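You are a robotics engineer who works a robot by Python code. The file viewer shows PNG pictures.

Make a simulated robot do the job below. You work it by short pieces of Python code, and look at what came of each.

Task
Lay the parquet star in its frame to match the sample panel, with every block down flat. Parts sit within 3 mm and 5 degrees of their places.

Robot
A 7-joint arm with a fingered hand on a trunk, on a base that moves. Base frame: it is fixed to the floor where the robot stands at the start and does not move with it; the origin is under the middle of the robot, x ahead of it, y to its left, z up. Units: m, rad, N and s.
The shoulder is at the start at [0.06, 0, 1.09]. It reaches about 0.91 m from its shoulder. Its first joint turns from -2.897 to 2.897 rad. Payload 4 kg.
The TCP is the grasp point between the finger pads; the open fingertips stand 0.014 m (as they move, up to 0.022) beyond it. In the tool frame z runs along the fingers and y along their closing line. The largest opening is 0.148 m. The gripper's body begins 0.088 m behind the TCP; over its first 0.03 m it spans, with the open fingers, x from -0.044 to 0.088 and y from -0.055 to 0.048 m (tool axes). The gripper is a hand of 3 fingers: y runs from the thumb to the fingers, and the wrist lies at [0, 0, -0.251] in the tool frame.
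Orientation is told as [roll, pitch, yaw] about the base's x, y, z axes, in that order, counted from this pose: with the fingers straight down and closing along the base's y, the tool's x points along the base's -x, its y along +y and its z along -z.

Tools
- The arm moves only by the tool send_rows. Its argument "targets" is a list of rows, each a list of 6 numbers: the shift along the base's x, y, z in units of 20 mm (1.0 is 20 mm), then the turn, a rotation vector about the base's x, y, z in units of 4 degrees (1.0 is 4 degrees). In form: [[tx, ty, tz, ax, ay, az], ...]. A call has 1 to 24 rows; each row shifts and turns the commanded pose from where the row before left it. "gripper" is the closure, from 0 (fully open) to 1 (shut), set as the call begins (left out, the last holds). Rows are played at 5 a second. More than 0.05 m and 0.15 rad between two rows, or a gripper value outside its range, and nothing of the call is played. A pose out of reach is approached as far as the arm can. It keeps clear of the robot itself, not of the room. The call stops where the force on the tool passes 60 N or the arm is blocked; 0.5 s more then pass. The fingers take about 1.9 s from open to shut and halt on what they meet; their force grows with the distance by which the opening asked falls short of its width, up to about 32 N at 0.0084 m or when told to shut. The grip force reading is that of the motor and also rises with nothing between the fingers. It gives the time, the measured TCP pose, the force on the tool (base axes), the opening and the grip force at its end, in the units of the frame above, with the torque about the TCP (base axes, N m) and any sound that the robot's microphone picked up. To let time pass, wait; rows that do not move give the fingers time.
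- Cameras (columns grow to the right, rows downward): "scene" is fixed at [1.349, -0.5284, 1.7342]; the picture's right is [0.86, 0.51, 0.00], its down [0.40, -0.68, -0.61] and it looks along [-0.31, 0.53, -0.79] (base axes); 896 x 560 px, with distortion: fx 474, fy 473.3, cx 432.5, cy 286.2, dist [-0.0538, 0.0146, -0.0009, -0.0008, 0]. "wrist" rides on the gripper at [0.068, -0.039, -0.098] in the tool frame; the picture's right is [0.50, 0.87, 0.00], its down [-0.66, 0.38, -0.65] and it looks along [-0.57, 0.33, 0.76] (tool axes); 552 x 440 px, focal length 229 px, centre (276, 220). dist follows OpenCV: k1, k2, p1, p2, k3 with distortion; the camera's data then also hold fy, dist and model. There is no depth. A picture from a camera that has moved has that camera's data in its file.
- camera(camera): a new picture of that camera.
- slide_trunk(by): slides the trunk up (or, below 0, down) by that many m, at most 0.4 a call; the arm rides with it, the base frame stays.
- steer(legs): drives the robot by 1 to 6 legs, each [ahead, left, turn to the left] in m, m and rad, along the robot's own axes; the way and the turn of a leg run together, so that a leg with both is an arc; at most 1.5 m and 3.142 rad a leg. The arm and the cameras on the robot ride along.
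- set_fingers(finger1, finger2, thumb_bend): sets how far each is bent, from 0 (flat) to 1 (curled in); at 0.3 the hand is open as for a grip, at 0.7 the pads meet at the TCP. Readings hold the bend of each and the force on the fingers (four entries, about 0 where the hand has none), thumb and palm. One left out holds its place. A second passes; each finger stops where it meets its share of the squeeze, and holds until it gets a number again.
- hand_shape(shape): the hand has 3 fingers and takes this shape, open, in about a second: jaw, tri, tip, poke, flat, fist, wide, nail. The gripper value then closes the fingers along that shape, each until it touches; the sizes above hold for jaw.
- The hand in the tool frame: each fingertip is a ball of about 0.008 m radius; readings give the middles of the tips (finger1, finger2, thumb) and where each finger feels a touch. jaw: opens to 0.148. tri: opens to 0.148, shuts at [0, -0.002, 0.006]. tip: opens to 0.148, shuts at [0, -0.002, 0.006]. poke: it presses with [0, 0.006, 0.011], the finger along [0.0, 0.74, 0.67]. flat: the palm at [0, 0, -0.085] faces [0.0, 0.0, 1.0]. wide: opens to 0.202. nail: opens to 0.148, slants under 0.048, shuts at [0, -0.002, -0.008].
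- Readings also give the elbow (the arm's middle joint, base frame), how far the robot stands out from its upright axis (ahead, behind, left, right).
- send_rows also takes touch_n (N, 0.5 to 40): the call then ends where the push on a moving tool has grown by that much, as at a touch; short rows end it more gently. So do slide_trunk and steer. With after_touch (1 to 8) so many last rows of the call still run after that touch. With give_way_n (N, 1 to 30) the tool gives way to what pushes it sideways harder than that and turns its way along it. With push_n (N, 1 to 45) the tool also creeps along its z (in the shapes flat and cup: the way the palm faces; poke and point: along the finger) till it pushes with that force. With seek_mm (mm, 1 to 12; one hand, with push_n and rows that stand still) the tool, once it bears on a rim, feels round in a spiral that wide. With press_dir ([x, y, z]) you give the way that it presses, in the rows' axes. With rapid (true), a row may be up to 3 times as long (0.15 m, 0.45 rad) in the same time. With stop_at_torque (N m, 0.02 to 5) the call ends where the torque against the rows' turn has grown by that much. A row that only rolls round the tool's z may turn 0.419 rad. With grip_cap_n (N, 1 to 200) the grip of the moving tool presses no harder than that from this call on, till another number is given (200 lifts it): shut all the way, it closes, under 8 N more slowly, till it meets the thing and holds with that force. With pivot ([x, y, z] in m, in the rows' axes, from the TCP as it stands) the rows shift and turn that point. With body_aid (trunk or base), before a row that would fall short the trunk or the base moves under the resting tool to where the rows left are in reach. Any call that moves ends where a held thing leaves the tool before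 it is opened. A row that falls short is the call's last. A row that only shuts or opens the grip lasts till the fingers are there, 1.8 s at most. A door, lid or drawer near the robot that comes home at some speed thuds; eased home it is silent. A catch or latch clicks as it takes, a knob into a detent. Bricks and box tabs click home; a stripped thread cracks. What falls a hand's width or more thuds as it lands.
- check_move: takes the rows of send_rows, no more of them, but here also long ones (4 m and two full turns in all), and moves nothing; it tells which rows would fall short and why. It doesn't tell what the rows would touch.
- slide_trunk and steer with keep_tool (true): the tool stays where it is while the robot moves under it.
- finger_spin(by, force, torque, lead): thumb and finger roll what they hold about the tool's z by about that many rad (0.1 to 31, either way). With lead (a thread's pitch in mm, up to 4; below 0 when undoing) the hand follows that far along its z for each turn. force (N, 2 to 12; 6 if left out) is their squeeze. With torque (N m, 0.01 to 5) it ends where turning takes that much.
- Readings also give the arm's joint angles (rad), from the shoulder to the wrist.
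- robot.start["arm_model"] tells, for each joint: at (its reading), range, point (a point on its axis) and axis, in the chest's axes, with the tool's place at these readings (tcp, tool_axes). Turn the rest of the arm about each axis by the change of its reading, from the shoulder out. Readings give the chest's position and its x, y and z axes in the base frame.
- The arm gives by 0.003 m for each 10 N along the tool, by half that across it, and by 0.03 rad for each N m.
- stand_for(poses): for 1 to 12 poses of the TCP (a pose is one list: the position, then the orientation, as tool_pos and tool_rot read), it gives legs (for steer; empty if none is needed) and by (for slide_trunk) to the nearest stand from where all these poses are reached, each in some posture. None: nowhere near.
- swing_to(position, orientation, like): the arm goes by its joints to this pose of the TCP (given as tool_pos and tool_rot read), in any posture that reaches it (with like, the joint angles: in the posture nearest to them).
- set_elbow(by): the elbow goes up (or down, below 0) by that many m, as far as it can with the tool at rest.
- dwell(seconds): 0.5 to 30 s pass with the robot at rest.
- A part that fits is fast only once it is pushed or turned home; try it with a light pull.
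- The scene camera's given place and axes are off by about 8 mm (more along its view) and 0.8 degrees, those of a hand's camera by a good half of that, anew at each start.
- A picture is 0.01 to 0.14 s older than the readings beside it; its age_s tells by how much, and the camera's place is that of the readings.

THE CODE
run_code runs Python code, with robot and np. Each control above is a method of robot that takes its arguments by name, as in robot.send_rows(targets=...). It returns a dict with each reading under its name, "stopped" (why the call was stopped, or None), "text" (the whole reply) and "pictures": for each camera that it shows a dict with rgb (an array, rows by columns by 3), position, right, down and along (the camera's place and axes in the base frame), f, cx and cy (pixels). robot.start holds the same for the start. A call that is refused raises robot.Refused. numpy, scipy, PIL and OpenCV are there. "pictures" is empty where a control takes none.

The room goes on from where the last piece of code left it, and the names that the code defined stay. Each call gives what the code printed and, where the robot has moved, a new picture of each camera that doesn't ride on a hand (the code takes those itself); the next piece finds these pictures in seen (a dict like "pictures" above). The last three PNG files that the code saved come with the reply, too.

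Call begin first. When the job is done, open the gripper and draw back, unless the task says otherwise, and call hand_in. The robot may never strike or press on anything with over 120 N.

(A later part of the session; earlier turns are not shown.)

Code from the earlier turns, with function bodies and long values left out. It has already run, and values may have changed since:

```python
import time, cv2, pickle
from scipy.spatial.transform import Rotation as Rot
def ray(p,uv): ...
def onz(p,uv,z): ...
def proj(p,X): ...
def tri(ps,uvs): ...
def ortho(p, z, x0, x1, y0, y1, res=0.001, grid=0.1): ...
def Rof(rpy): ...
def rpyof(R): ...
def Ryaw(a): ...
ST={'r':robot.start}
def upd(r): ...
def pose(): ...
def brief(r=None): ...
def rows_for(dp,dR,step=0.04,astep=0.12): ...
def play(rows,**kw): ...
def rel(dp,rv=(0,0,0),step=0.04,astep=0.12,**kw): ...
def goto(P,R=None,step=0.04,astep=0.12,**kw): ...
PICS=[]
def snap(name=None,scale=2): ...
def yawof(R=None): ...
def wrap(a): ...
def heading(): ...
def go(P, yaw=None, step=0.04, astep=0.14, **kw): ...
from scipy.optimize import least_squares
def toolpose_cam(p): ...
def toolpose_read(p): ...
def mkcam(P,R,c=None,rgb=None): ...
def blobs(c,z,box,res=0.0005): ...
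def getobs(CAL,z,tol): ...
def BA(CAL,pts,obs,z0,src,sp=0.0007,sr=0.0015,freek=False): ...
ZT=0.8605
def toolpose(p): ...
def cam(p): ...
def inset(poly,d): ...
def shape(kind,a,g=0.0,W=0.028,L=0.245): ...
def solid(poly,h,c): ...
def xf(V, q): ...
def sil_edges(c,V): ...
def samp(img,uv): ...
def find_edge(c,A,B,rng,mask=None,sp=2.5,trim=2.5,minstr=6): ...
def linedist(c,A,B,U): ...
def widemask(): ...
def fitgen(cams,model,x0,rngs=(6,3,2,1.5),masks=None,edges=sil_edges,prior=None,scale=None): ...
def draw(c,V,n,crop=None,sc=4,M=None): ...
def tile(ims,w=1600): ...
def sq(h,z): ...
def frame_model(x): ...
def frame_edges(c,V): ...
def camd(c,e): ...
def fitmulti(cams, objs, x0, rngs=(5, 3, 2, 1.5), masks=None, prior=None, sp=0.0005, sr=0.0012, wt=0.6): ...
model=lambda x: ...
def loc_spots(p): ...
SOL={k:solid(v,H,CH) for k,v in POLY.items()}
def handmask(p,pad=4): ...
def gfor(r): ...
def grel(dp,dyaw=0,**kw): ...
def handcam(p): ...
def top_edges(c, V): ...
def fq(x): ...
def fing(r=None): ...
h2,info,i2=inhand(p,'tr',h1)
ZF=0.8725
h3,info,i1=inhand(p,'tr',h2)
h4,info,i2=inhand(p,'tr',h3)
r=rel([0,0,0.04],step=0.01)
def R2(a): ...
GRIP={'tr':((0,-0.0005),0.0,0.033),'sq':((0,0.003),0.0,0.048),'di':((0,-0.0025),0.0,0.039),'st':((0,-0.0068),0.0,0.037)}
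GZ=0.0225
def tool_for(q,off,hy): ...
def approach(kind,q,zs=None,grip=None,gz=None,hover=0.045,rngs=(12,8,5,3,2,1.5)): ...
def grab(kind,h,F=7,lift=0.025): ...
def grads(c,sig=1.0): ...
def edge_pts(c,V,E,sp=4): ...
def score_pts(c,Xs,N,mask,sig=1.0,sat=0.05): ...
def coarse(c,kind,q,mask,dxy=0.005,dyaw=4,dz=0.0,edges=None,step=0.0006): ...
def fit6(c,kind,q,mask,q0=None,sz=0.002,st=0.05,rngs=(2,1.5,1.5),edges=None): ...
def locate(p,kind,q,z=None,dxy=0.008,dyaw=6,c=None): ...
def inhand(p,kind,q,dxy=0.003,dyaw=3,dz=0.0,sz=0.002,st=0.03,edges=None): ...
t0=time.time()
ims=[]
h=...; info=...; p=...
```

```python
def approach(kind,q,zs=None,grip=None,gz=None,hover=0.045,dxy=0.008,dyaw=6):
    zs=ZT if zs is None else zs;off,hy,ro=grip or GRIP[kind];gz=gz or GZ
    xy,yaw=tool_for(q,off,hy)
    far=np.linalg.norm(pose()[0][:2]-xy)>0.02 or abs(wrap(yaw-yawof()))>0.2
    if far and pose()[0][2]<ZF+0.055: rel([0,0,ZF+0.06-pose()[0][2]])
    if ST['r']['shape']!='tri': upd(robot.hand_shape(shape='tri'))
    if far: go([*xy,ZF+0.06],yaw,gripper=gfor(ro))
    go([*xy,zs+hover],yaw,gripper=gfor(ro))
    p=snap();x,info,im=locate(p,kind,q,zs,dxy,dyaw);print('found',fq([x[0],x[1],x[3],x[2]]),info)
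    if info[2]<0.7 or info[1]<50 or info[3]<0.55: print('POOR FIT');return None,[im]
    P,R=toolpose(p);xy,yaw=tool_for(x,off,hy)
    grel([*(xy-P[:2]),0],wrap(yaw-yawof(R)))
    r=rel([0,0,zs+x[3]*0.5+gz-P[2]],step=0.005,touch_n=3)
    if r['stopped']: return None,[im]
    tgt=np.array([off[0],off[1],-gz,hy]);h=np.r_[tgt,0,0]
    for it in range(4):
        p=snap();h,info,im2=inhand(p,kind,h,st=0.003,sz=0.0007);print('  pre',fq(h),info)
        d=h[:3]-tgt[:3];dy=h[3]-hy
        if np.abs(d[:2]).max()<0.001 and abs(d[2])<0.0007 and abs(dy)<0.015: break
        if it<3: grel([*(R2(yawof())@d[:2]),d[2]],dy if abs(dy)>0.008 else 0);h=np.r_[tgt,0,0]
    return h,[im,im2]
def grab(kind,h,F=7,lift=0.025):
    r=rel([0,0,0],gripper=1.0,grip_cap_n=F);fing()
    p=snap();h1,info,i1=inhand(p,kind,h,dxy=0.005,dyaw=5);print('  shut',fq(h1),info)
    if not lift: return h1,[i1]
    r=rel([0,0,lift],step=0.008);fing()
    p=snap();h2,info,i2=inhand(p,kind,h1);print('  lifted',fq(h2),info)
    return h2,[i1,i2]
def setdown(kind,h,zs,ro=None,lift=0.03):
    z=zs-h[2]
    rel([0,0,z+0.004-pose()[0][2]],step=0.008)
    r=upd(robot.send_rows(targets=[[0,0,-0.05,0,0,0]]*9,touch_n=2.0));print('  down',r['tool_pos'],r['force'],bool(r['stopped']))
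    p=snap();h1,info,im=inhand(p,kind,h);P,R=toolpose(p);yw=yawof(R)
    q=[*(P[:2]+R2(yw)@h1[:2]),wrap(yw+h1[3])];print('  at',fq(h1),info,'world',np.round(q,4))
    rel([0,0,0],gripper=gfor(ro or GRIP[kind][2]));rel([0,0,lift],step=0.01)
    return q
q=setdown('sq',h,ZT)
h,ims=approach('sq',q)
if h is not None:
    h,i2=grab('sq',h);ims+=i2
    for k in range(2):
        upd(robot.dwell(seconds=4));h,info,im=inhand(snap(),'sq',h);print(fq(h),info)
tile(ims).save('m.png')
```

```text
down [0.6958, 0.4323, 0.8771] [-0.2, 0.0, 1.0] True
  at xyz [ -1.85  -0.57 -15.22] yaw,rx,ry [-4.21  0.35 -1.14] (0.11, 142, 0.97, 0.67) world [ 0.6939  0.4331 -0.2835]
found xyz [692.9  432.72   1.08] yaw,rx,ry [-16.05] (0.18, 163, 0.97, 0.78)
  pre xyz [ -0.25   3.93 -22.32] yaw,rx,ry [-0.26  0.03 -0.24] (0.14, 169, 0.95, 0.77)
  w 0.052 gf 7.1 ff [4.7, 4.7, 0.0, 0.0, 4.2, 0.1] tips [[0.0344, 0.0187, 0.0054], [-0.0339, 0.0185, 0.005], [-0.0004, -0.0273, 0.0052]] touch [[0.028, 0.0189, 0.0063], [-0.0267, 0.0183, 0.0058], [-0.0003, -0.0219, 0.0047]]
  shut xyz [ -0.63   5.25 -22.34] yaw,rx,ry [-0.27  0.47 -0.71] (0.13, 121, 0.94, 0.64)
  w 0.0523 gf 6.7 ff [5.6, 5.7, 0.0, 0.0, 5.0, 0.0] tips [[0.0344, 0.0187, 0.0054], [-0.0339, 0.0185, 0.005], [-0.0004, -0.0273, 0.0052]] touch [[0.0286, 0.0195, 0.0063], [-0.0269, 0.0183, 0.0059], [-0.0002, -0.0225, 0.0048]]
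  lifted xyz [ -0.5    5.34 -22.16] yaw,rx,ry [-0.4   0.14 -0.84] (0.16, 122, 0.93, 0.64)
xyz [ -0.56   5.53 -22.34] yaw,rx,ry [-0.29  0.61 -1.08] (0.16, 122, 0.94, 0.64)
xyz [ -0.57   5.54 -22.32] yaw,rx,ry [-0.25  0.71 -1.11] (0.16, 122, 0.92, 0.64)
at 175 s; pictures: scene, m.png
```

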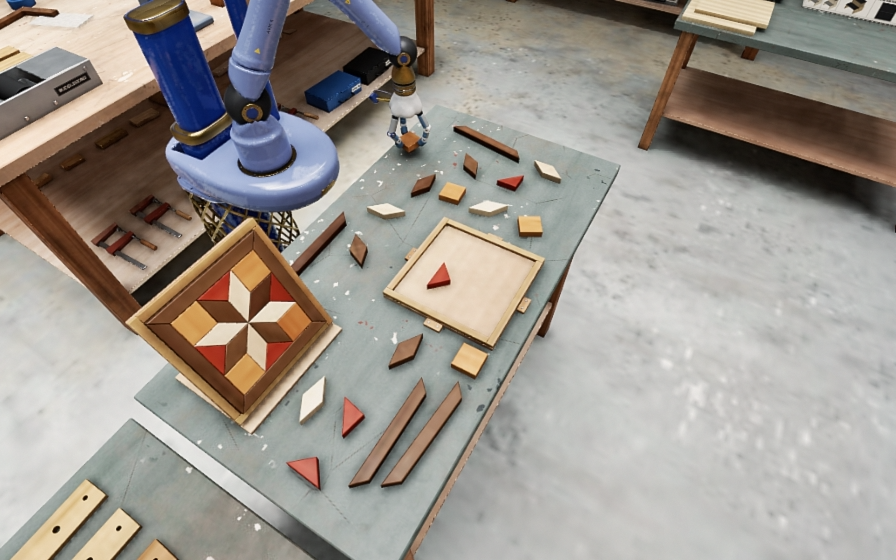

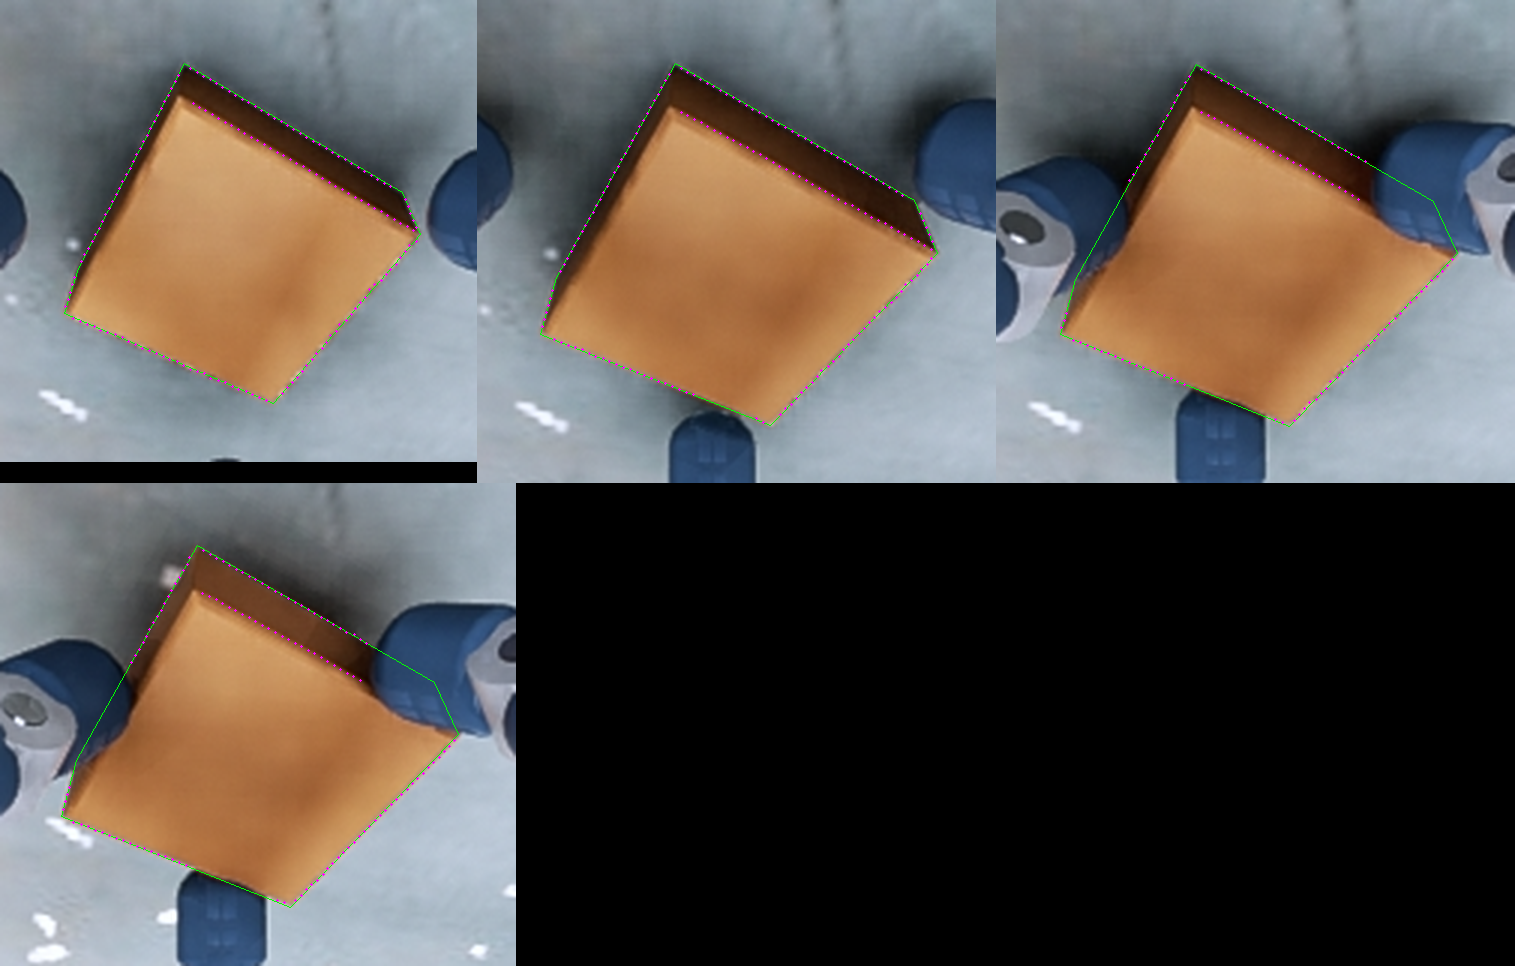

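```python
rel([0,0,0.03]);go([1.033,0.127,0.935],np.radians(180));brief()
h,info,im=inhand(snap(),'sq',h);print(fq(h),info)
BL={}
BL['sqA']=('sq',setdown('sq',h,ZF),ZF)
BL['trA']=('tr',[1.0186,0.052,np.radians(-90.5)],ZF)
h,ims=approach('di',[0.8126,0.3147,np.radians(79.6-180)])
if h is not None:
    h,i2=grab('di',h);ims+=i2
    for k in range(2):
        upd(robot.dwell(seconds=3));h,info,im=inhand(snap(),'di',h);print(fq(h),info)
tile(ims).save('m.png')
```

```text
t 180.1 pos [1.0335, 0.1267, 0.9337] rot [-1.000e-01 -2.000e-01  1.799e+02] F [0.3, 0.2, -0.9] w 0.0513 gf 7.4 stop None
xyz [ -0.73   6.23 -21.88] yaw,rx,ry [-0.62  0.33  1.04] (0.1, 138, 0.93, 0.64)
  down [1.032, 0.13, 0.8954] [0.6, -0.3, 2.4] True
  at xyz [ -0.79   6.53 -21.53] yaw,rx,ry [0.06 0.73 0.28] (0.09, 120, 0.97, 0.64) world [ 1.0336  0.1232 -3.1382]
found xyz [812.61 315.65   1.53] yaw,rx,ry [-100.61] (0.12, 161, 0.91, 0.85)
  pre xyz [  1.49  -3.64 -20.32] yaw,rx,ry [-0.23  0.01 -0.04] (0.17, 172, 0.88, 0.81)
  pre xyz [ -0.13  -2.   -23.11] yaw,rx,ry [-0.12  0.02  0.03] (0.16, 174, 0.85, 0.83)
  w 0.0442 gf 6.8 ff [4.5, 4.5, 0.1, 0.0, 7.0, 0.0] tips [[0.0225, 0.0145, 0.0049], [-0.0217, 0.0151, 0.0045], [-0.0011, -0.0297, 0.0055]] touch [[0.0208, 0.0087, 0.0047], [-0.0195, 0.01, 0.0055], [-0.0008, -0.0246, 0.0064]]
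  shut xyz [  0.64  -3.26 -22.38] yaw,rx,ry [-1.22  1.3   0.13] (0.14, 140, 0.82, 0.75)
  w 0.0436 gf 6.8 ff [4.9, 4.5, 0.0, 0.0, 8.6, 0.0] tips [[0.0228, 0.0141, 0.0048], [-0.023, 0.0131, 0.0048], [0.0001, -0.0308, 0.0057]] touch [[0.0201, 0.0078, 0.0045], [-0.0207, 0.008, 0.0056], [-0.0009, -0.0263, 0.0059]]
  lifted xyz [  1.04  -4.02 -22.49] yaw,rx,ry [-1.83  1.5   0.79] (0.14, 140, 0.88, 0.75)
xyz [  0.74  -4.38 -22.77] yaw,rx,ry [-1.34  0.81  0.86] (0.14, 135, 0.9, 0.74)
xyz [  0.81  -4.39 -22.84] yaw,rx,ry [-1.36  0.66  0.81] (0.15, 136, 0.9, 0.75)
at 201 s; pictures: scene, m.png
```

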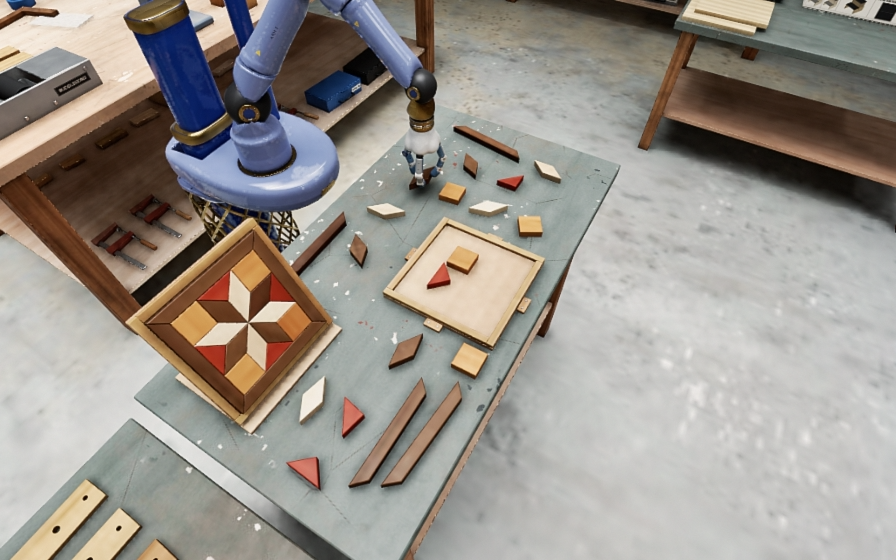

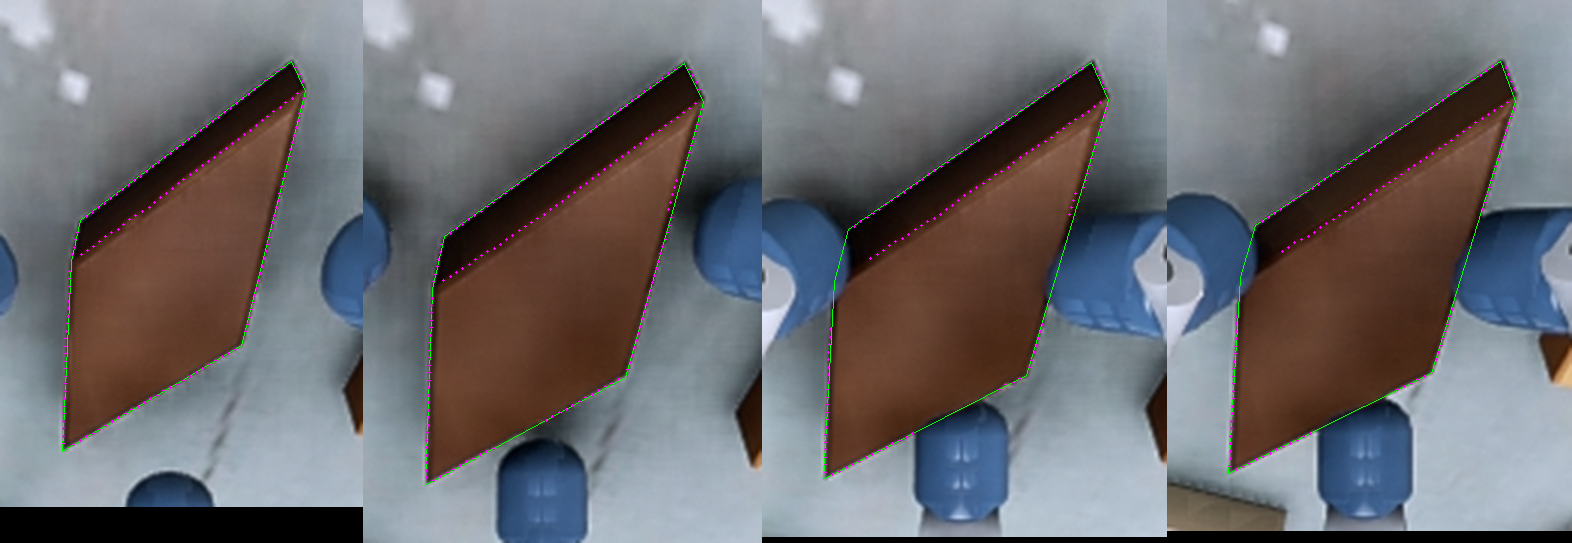

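```python
rel([0,0,0.02]);go([0.874,0.095,0.925],np.radians(-90))
h,info,im=inhand(snap(),'di',h);print(fq(h),info)
BL['ddA']=('di',setdown('di',h,ZT),ZT)
h,ims=approach('di',[0.7955,0.0343,np.radians(-46.7)])
if h is not None:
    h,i2=grab('di',h);ims+=i2
    rel([0,0,0.02]);go([0.874,-0.018,0.925],np.radians(-90))
    h,info,im=inhand(snap(),'di',h);print(fq(h),info)
    BL['ddB']=('di',setdown('di',h,ZT),ZT)
rel([0,0,0.03]);go([0.78,0.19,0.97],np.radians(-60),gripper=0.0);p=snap()
ortho(cam(p),0.88,0.7,0.95,0.0,0.35,0.0004,0.05).save('o.png')
tile(ims).save('m.png')
```

```text
xyz [  0.6   -4.44 -22.68] yaw,rx,ry [-1.11  0.68  1.28] (0.14, 134, 0.87, 0.73)
  down [0.8731, 0.0969, 0.8838] [0.0, 0.1, 1.6] True
  at xyz [  0.44  -4.47 -22.1 ] yaw,rx,ry [-1.01  1.17  0.63] (0.16, 140, 0.82, 0.75) world [ 0.8692  0.0971 -1.5922]
found xyz [796.05  33.7    1.45] yaw,rx,ry [-47.12] (0.15, 161, 0.93, 0.83)
  pre xyz [ -0.76  -3.6  -23.48] yaw,rx,ry [0.21 0.12 0.01] (0.2, 179, 0.83, 0.81)
  pre xyz [  0.19  -2.3  -22.25] yaw,rx,ry [ 0.2   0.11 -0.01] (0.21, 172, 0.77, 0.82)
  w 0.0436 gf 7.0 ff [3.7, 4.4, 0.0, 0.0, 6.9, 0.0] tips [[0.0224, 0.0162, 0.0046], [-0.0247, 0.0165, 0.005], [0.0003, -0.0287, 0.0063]] touch [[0.0209, 0.0098, 0.0046], [-0.0217, 0.011, 0.0046], [-0.0002, -0.023, 0.0055]]
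  shut xyz [  0.76  -1.76 -21.48] yaw,rx,ry [-0.22  1.48  0.18] (0.14, 140, 0.81, 0.74)
  w 0.0435 gf 6.6 ff [4.4, 4.6, 0.0, 0.1, 8.4, 0.1] tips [[0.0223, 0.014, 0.0049], [-0.0243, 0.0149, 0.0059], [0.0003, -0.0287, 0.0063]] touch [[0.0218, 0.0088, 0.0053], [-0.0233, 0.0107, 0.0054], [-0.0012, -0.0241, 0.0064]]
  lifted xyz [  1.11  -2.71 -21.7 ] yaw,rx,ry [0.08 0.86 0.76] (0.14, 134, 0.89, 0.73)
xyz [  1.54  -3.63 -21.44] yaw,rx,ry [ 0.62 -2.14  2.2 ] (0.08, 134, 0.93, 0.73)
  down [0.8722, -0.0193, 0.8836] [0.3, 0.6, 1.8] True
  at xyz [  1.55  -3.82 -20.59] yaw,rx,ry [ 0.76 -2.97  1.94] (0.08, 134, 0.86, 0.71) world [ 0.8684 -0.0204 -1.5569]
at 226 s; pictures: scene, o.png, m.png
```

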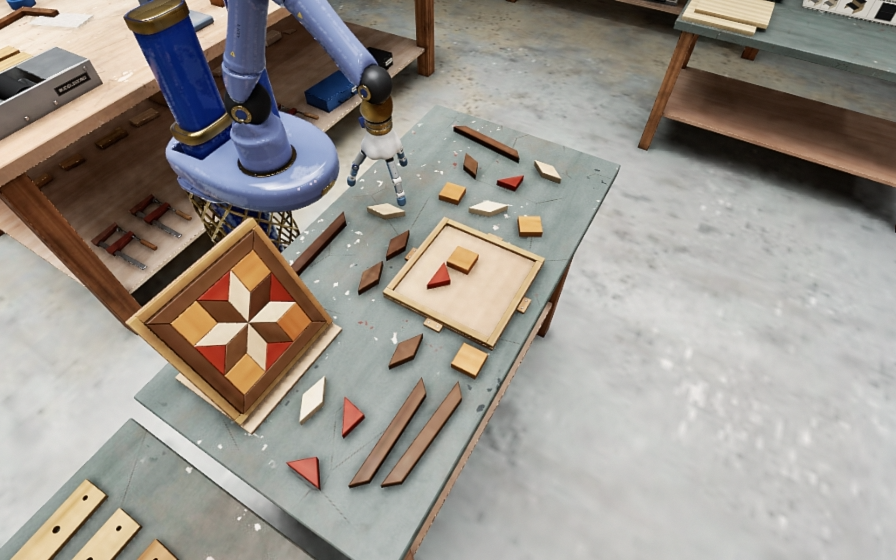

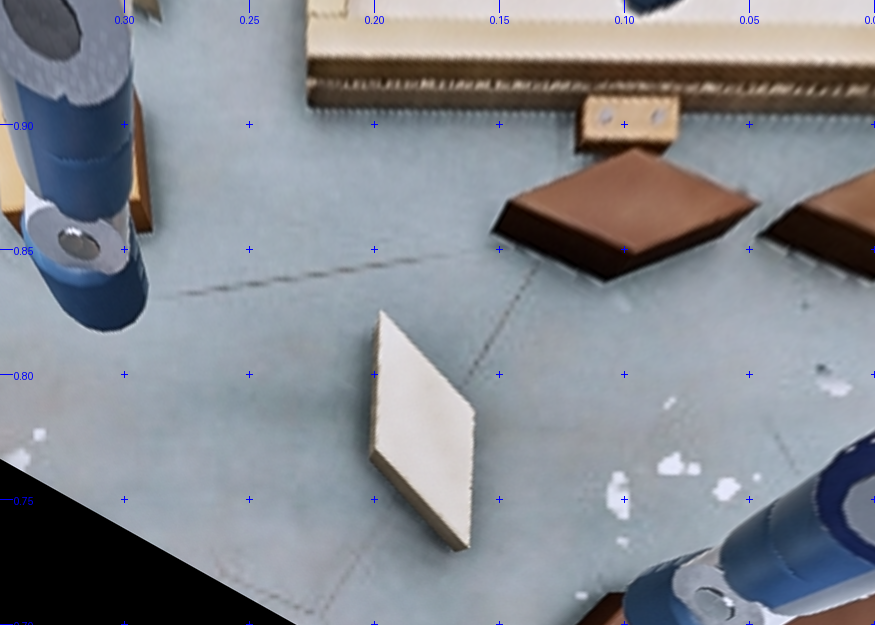

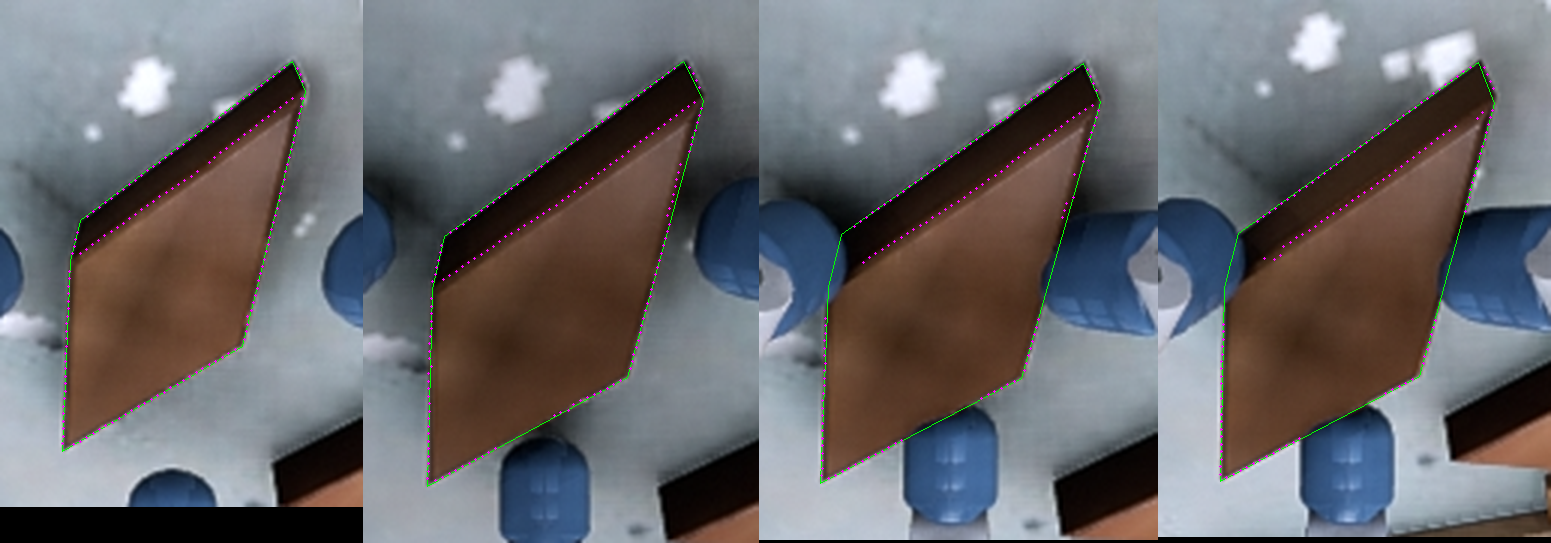

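```python
def bfor(r): return float(0.3+0.4*(0.082-r)/0.074)
h,ims=approach('di',[0.778,0.180,np.radians(20)])
for rf,rt in [(0.034,0.034),(0.032,0.032),(0.030,0.030),(0.028,0.028)]:
    r=upd(robot.set_fingers(finger1=bfor(rf),finger2=bfor(rf),thumb_bend=bfor(rt)));print(rf,rt,r['bend']);fing()
    h,info,im=inhand(snap(),'di',h);print(fq(h),info)
ims.append(im);tile(ims).save('m.png')
```

```text
found xyz [778.29 180.46   1.27] yaw,rx,ry [20.05] (0.23, 162, 0.75, 0.76)
  pre xyz [ -0.6   -2.56 -20.65] yaw,rx,ry [ 0.06  0.16 -0.12] (0.15, 175, 0.82, 0.73)
  pre xyz [  0.33  -1.62 -22.58] yaw,rx,ry [ 0.13  0.11 -0.05] (0.11, 172, 0.81, 0.73)
0.034 0.034 [0.55, 0.55, 0.55]
  w 0.0474 gf 0.0 ff [0.0, 0.0, 0.0, 0.0, 0.0, 0.1] tips [[0.0305, 0.0178, 0.0064], [-0.0319, 0.0175, 0.0059], [-0.0004, -0.0367, 0.006]] touch None
xyz [  0.77  -0.66 -23.29] yaw,rx,ry [-0.13  2.   -0.69] (0.14, 165, 0.92, 0.71)
0.032 0.032 [0.56, 0.56, 0.56]
  w 0.044 gf 0.1 ff [0.1, 0.1, 0.0, 0.0, 0.1, 0.1] tips [[0.0291, 0.0163, 0.0053], [-0.0289, 0.0176, 0.0063], [0.0001, -0.0338, 0.0059]] touch None
xyz [  0.61  -0.68 -23.15] yaw,rx,ry [-0.05  2.28 -0.34] (0.14, 159, 0.88, 0.71)
0.03 0.03 [0.58, 0.58, 0.58]
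  w 0.0375 gf 2.9 ff [1.2, 1.5, 0.0, 0.0, 2.2, 0.1] tips [[0.0258, 0.0154, 0.0066], [-0.0248, 0.0152, 0.0063], [0.0, -0.0301, 0.0065]] touch [[0.0235, 0.0083, 0.007], [-0.023, 0.0082, 0.0064], [0.0006, -0.0232, 0.006]]
xyz [ -0.09  -2.21 -23.33] yaw,rx,ry [-0.5   1.67 -0.99] (0.13, 146, 0.95, 0.7)
0.028 0.028 [0.58, 0.58, 0.59]
  w 0.0361 gf 5.7 ff [3.7, 2.4, 0.0, 0.0, 5.5, 0.0] tips [[0.025, 0.0151, 0.0064], [-0.0254, 0.0151, 0.0072], [-0.0002, -0.0284, 0.005]] touch [[0.0236, 0.0091, 0.0065], [-0.0233, 0.0084, 0.0065], [-0.0014, -0.0236, 0.0067]]
xyz [  0.74  -1.35 -23.63] yaw,rx,ry [-1.58  2.23 -0.81] (0.13, 141, 0.94, 0.68)
at 236 s; pictures: scene, m.png
```

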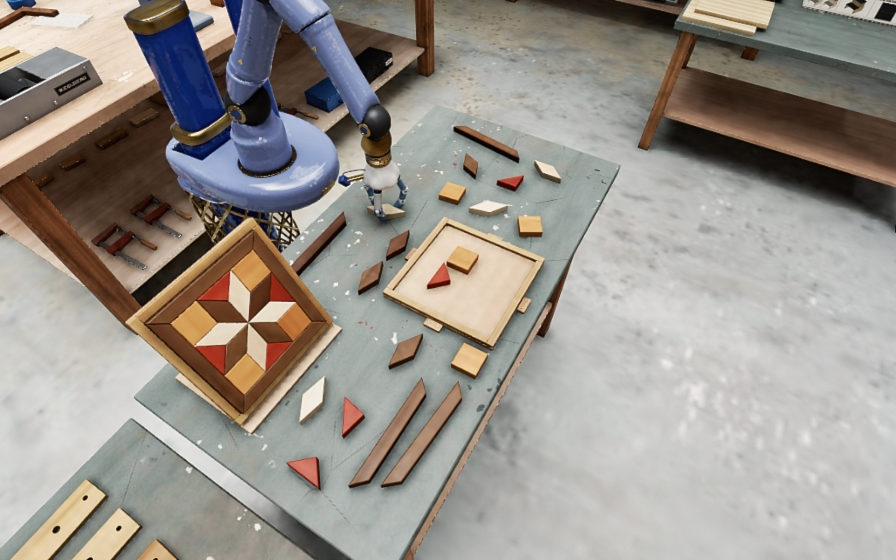

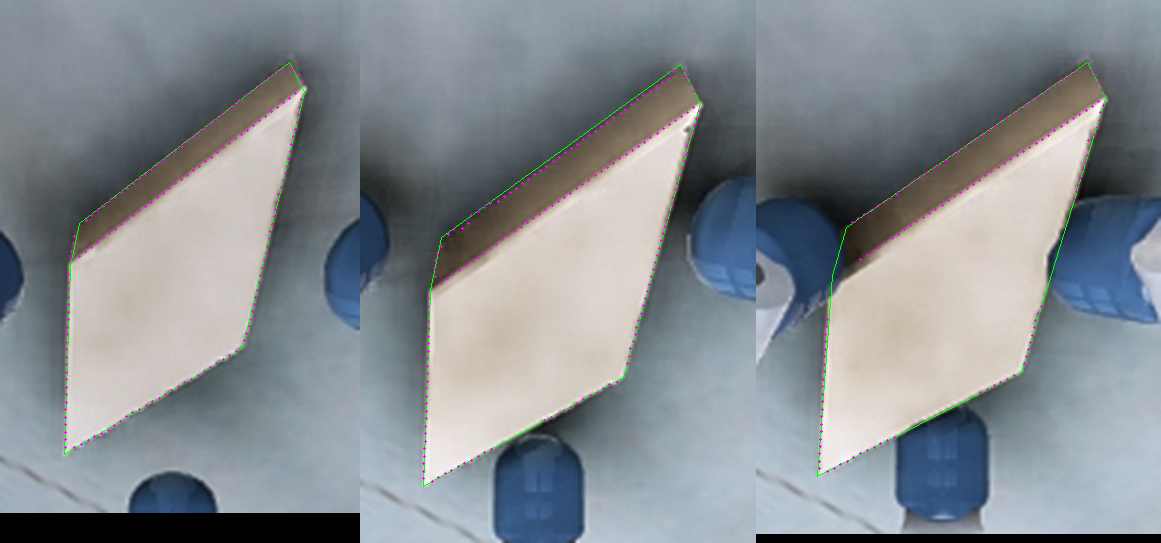

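```python
rel([0,0,0.025],step=0.008);fing();h,info,im=inhand(snap(),'di',h);print(fq(h),info)
upd(robot.dwell(seconds=4));h,info,im=inhand(snap(),'di',h);print(fq(h),info)
rel([0,0,0.02]);go([0.874,0.208,0.925],np.radians(-90));fing()
h,info,im=inhand(snap(),'di',h);print(fq(h),info)
upd(robot.dwell(seconds=4));h,info,im=inhand(snap(),'di',h);print(fq(h),info)
BL['dlA']=('di',setdown('di',h,ZT),ZT);fing();print(ST['r']['shape'])
```

```text
w 0.0357 gf 5.2 ff [3.7, 2.3, 0.0, 0.0, 5.0, 0.0] tips [[0.025, 0.0151, 0.0064], [-0.0259, 0.016, 0.007], [-0.0002, -0.0284, 0.005]] touch [[0.0222, 0.0098, 0.0059], [-0.0244, 0.0096, 0.0065], [-0.0009, -0.0226, 0.006]]
xyz [  0.05  -1.51 -23.57] yaw,rx,ry [-0.86  1.93  0.93] (0.08, 140, 0.93, 0.64)
xyz [-1.000e-02 -1.520e+00 -2.352e+01] yaw,rx,ry [-0.81  1.99  1.05] (0.09, 141, 0.93, 0.66)
  w 0.0356 gf 5.3 ff [3.6, 2.3, 0.1, 0.0, 5.0, 0.1] tips [[0.025, 0.0151, 0.0064], [-0.0259, 0.016, 0.007], [-0.0002, -0.0284, 0.005]] touch [[0.0225, 0.0098, 0.0069], [-0.0241, 0.0096, 0.007], [-0.0013, -0.023, 0.0059]]
xyz [ -0.04  -1.64 -23.16] yaw,rx,ry [-0.77  2.09  1.12] (0.09, 140, 0.96, 0.69)
xyz [-2.000e-02 -1.650e+00 -2.317e+01] yaw,rx,ry [-0.81  2.04  1.06] (0.09, 140, 0.97, 0.69)
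  down [0.8734, 0.2086, 0.8848] [0.2, -0.3, 1.3] True
  at xyz [  0.51  -1.88 -22.01] yaw,rx,ry [-0.43  1.07 -0.69] (0.07, 142, 0.93, 0.68) world [ 0.8718  0.2085 -1.5761]
  w 0.0619 gf 0.0 ff [0.0, 0.0, 0.0, 0.1, 0.0, 0.0] tips [[0.0341, 0.0187, 0.0056], [-0.0346, 0.0195, 0.0061], [-0.0003, -0.0391, 0.006]] touch None
tri
at 254 s; pictures: scene
```

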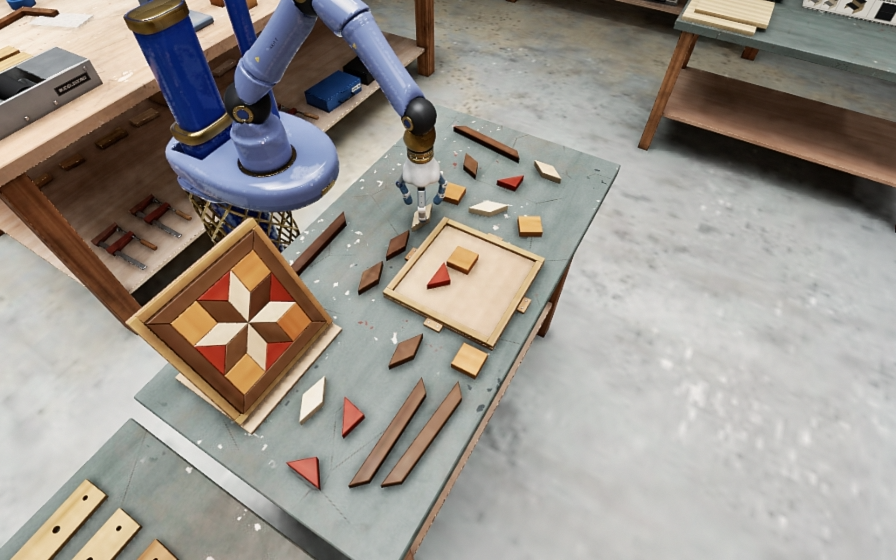

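```python
def setr(r1,r2,rt):
    return upd(robot.set_fingers(finger1=bfor(r1),finger2=bfor(r2),thumb_bend=bfor(rt)))
h,ims=approach('st',[0.6999,0.0005,np.radians(-89.8)],gz=0.023,dyaw=2)
if h is not None:
  for rf,rt in [(0.029,0.029),(0.026,0.026),(0.024,0.0235)]:
    r=setr(rf,rf,rt);print(rf,rt,r['bend']);fing()
    h,info,im=inhand(snap(),'st',h,dyaw=2);print(fq(h),info)
  ims.append(im)
tile(ims).save('m.png')
```

```text
found xyz [ 7.0067e+02 -3.0000e-02  5.4000e-01] yaw,rx,ry [-89.58] (0.07, 386, 0.99, 0.8)
  pre xyz [  1.66  -3.95 -21.36] yaw,rx,ry [-0.25  0.01  0.29] (0.08, 414, 0.96, 0.75)
  pre xyz [ -0.44  -6.36 -23.13] yaw,rx,ry [-0.26 -0.09  0.32] (0.07, 411, 0.96, 0.76)
0.029 0.029 [0.58, 0.58, 0.58]
  w 0.0378 gf 0.0 ff [0.0, 0.0, 0.0, 0.0, 0.1, 0.0] tips [[0.0258, 0.0149, 0.0062], [-0.0256, 0.015, 0.006], [0.0004, -0.03, 0.0059]] touch None
xyz [ -0.39  -6.44 -22.93] yaw,rx,ry [-0.24 -0.11  0.43] (0.07, 389, 0.92, 0.73)
0.026 0.026 [0.61, 0.61, 0.6]
  w 0.0299 gf 1.3 ff [0.8, 0.5, 0.0, 0.0, 1.4, 0.0] tips [[0.0212, 0.0139, 0.006], [-0.0221, 0.0125, 0.0054], [-0.0003, -0.0274, 0.0056]] touch [[0.0223, 0.0066, 0.0063], [-0.0213, 0.0061, 0.0057], [0.0007, -0.0197, 0.0053]]
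xyz [ -0.29  -7.   -22.9 ] yaw,rx,ry [-0.18 -0.13  0.43] (0.07, 367, 0.93, 0.7)
0.024 0.0235 [0.61, 0.61, 0.62]
  w 0.0286 gf 3.5 ff [2.1, 1.8, 0.1, 0.0, 3.7, 0.0] tips [[0.0218, 0.0115, 0.0056], [-0.0211, 0.0124, 0.0066], [-0.001, -0.0261, 0.0071]] touch [[0.0216, 0.0058, 0.0059], [-0.0205, 0.0069, 0.0073], [0.0, -0.0198, 0.007]]
xyz [ -0.51  -6.88 -23.46] yaw,rx,ry [ 0.06 -0.06  0.49] (0.07, 356, 0.94, 0.69)
at 263 s; pictures: scene
```

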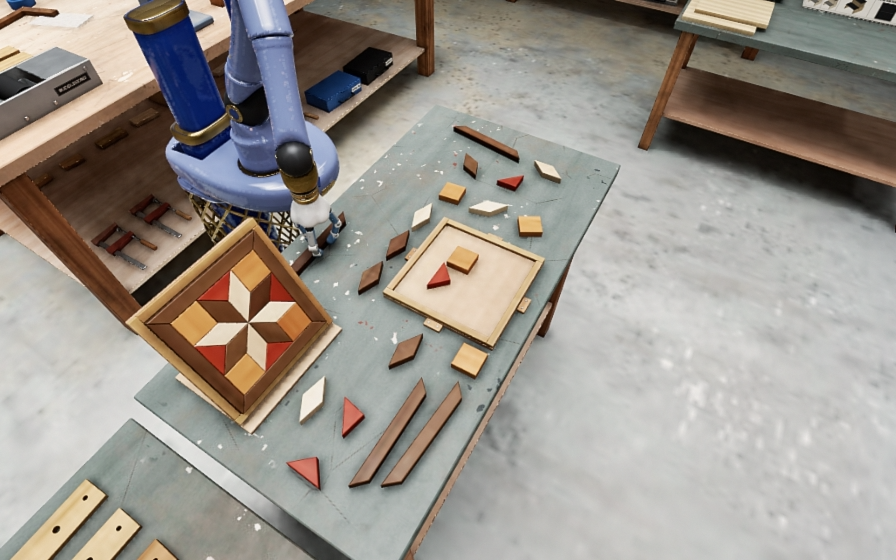

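```python
r=setr(0.022,0.022,0.0215);fing()
h,info,im=inhand(snap(),'st',h,dyaw=2);print(fq(h),info)
rel([0,0,0.012],step=0.004);fing();h,info,im=inhand(snap(),'st',h,dyaw=2);print(fq(h),info)
if info[3]>0.55 and abs(h[2]+0.023)<0.003:
    rel([0,0,0.035],step=0.012)
    go([0.74,0.085,0.93],np.radians(-90.8),step=0.02);go([0.958,0.0895,0.93],np.radians(-90.8),step=0.025);fing()
    p=snap('w.png');h,info,im=inhand(p,'st',h,dyaw=2);print(fq(h),info)
im.save('m.png')
```

```text
w 0.0273 gf 8.1 ff [3.7, 4.0, 0.1, 0.0, 7.6, 0.1] tips [[0.0201, 0.0136, 0.0062], [-0.0217, 0.0133, 0.0069], [0.0003, -0.0237, 0.0063]] touch [[0.0206, 0.0073, 0.0065], [-0.0217, 0.0066, 0.0066], [-0.0006, -0.0174, 0.0065]]
xyz [ -0.31  -5.83 -22.82] yaw,rx,ry [-0.34 -0.37  0.43] (0.08, 359, 0.91, 0.7)
  w 0.0273 gf 7.9 ff [3.7, 3.9, 0.0, 0.0, 7.7, 0.0] tips [[0.0201, 0.0136, 0.0062], [-0.0217, 0.0133, 0.0069], [0.0003, -0.0237, 0.0063]] touch [[0.0201, 0.0073, 0.0059], [-0.0213, 0.0073, 0.006], [-0.0001, -0.0188, 0.0059]]
xyz [ -0.36  -5.97 -22.98] yaw,rx,ry [-0.57 -0.81  0.4 ] (0.1, 361, 0.92, 0.67)
  w 0.0273 gf 8.1 ff [3.8, 4.0, 0.1, 0.0, 7.8, 0.0] tips [[0.0201, 0.0136, 0.0062], [-0.0198, 0.0131, 0.006], [0.0003, -0.0237, 0.0063]] touch [[0.0204, 0.0069, 0.0053], [-0.0199, 0.0077, 0.006], [0.0004, -0.0195, 0.0055]]
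xyz [ -0.44  -5.92 -23.19] yaw,rx,ry [-0.68 -0.75  0.33] (0.11, 362, 0.9, 0.68)
at 269 s; pictures: scene, w.png, m.png
```

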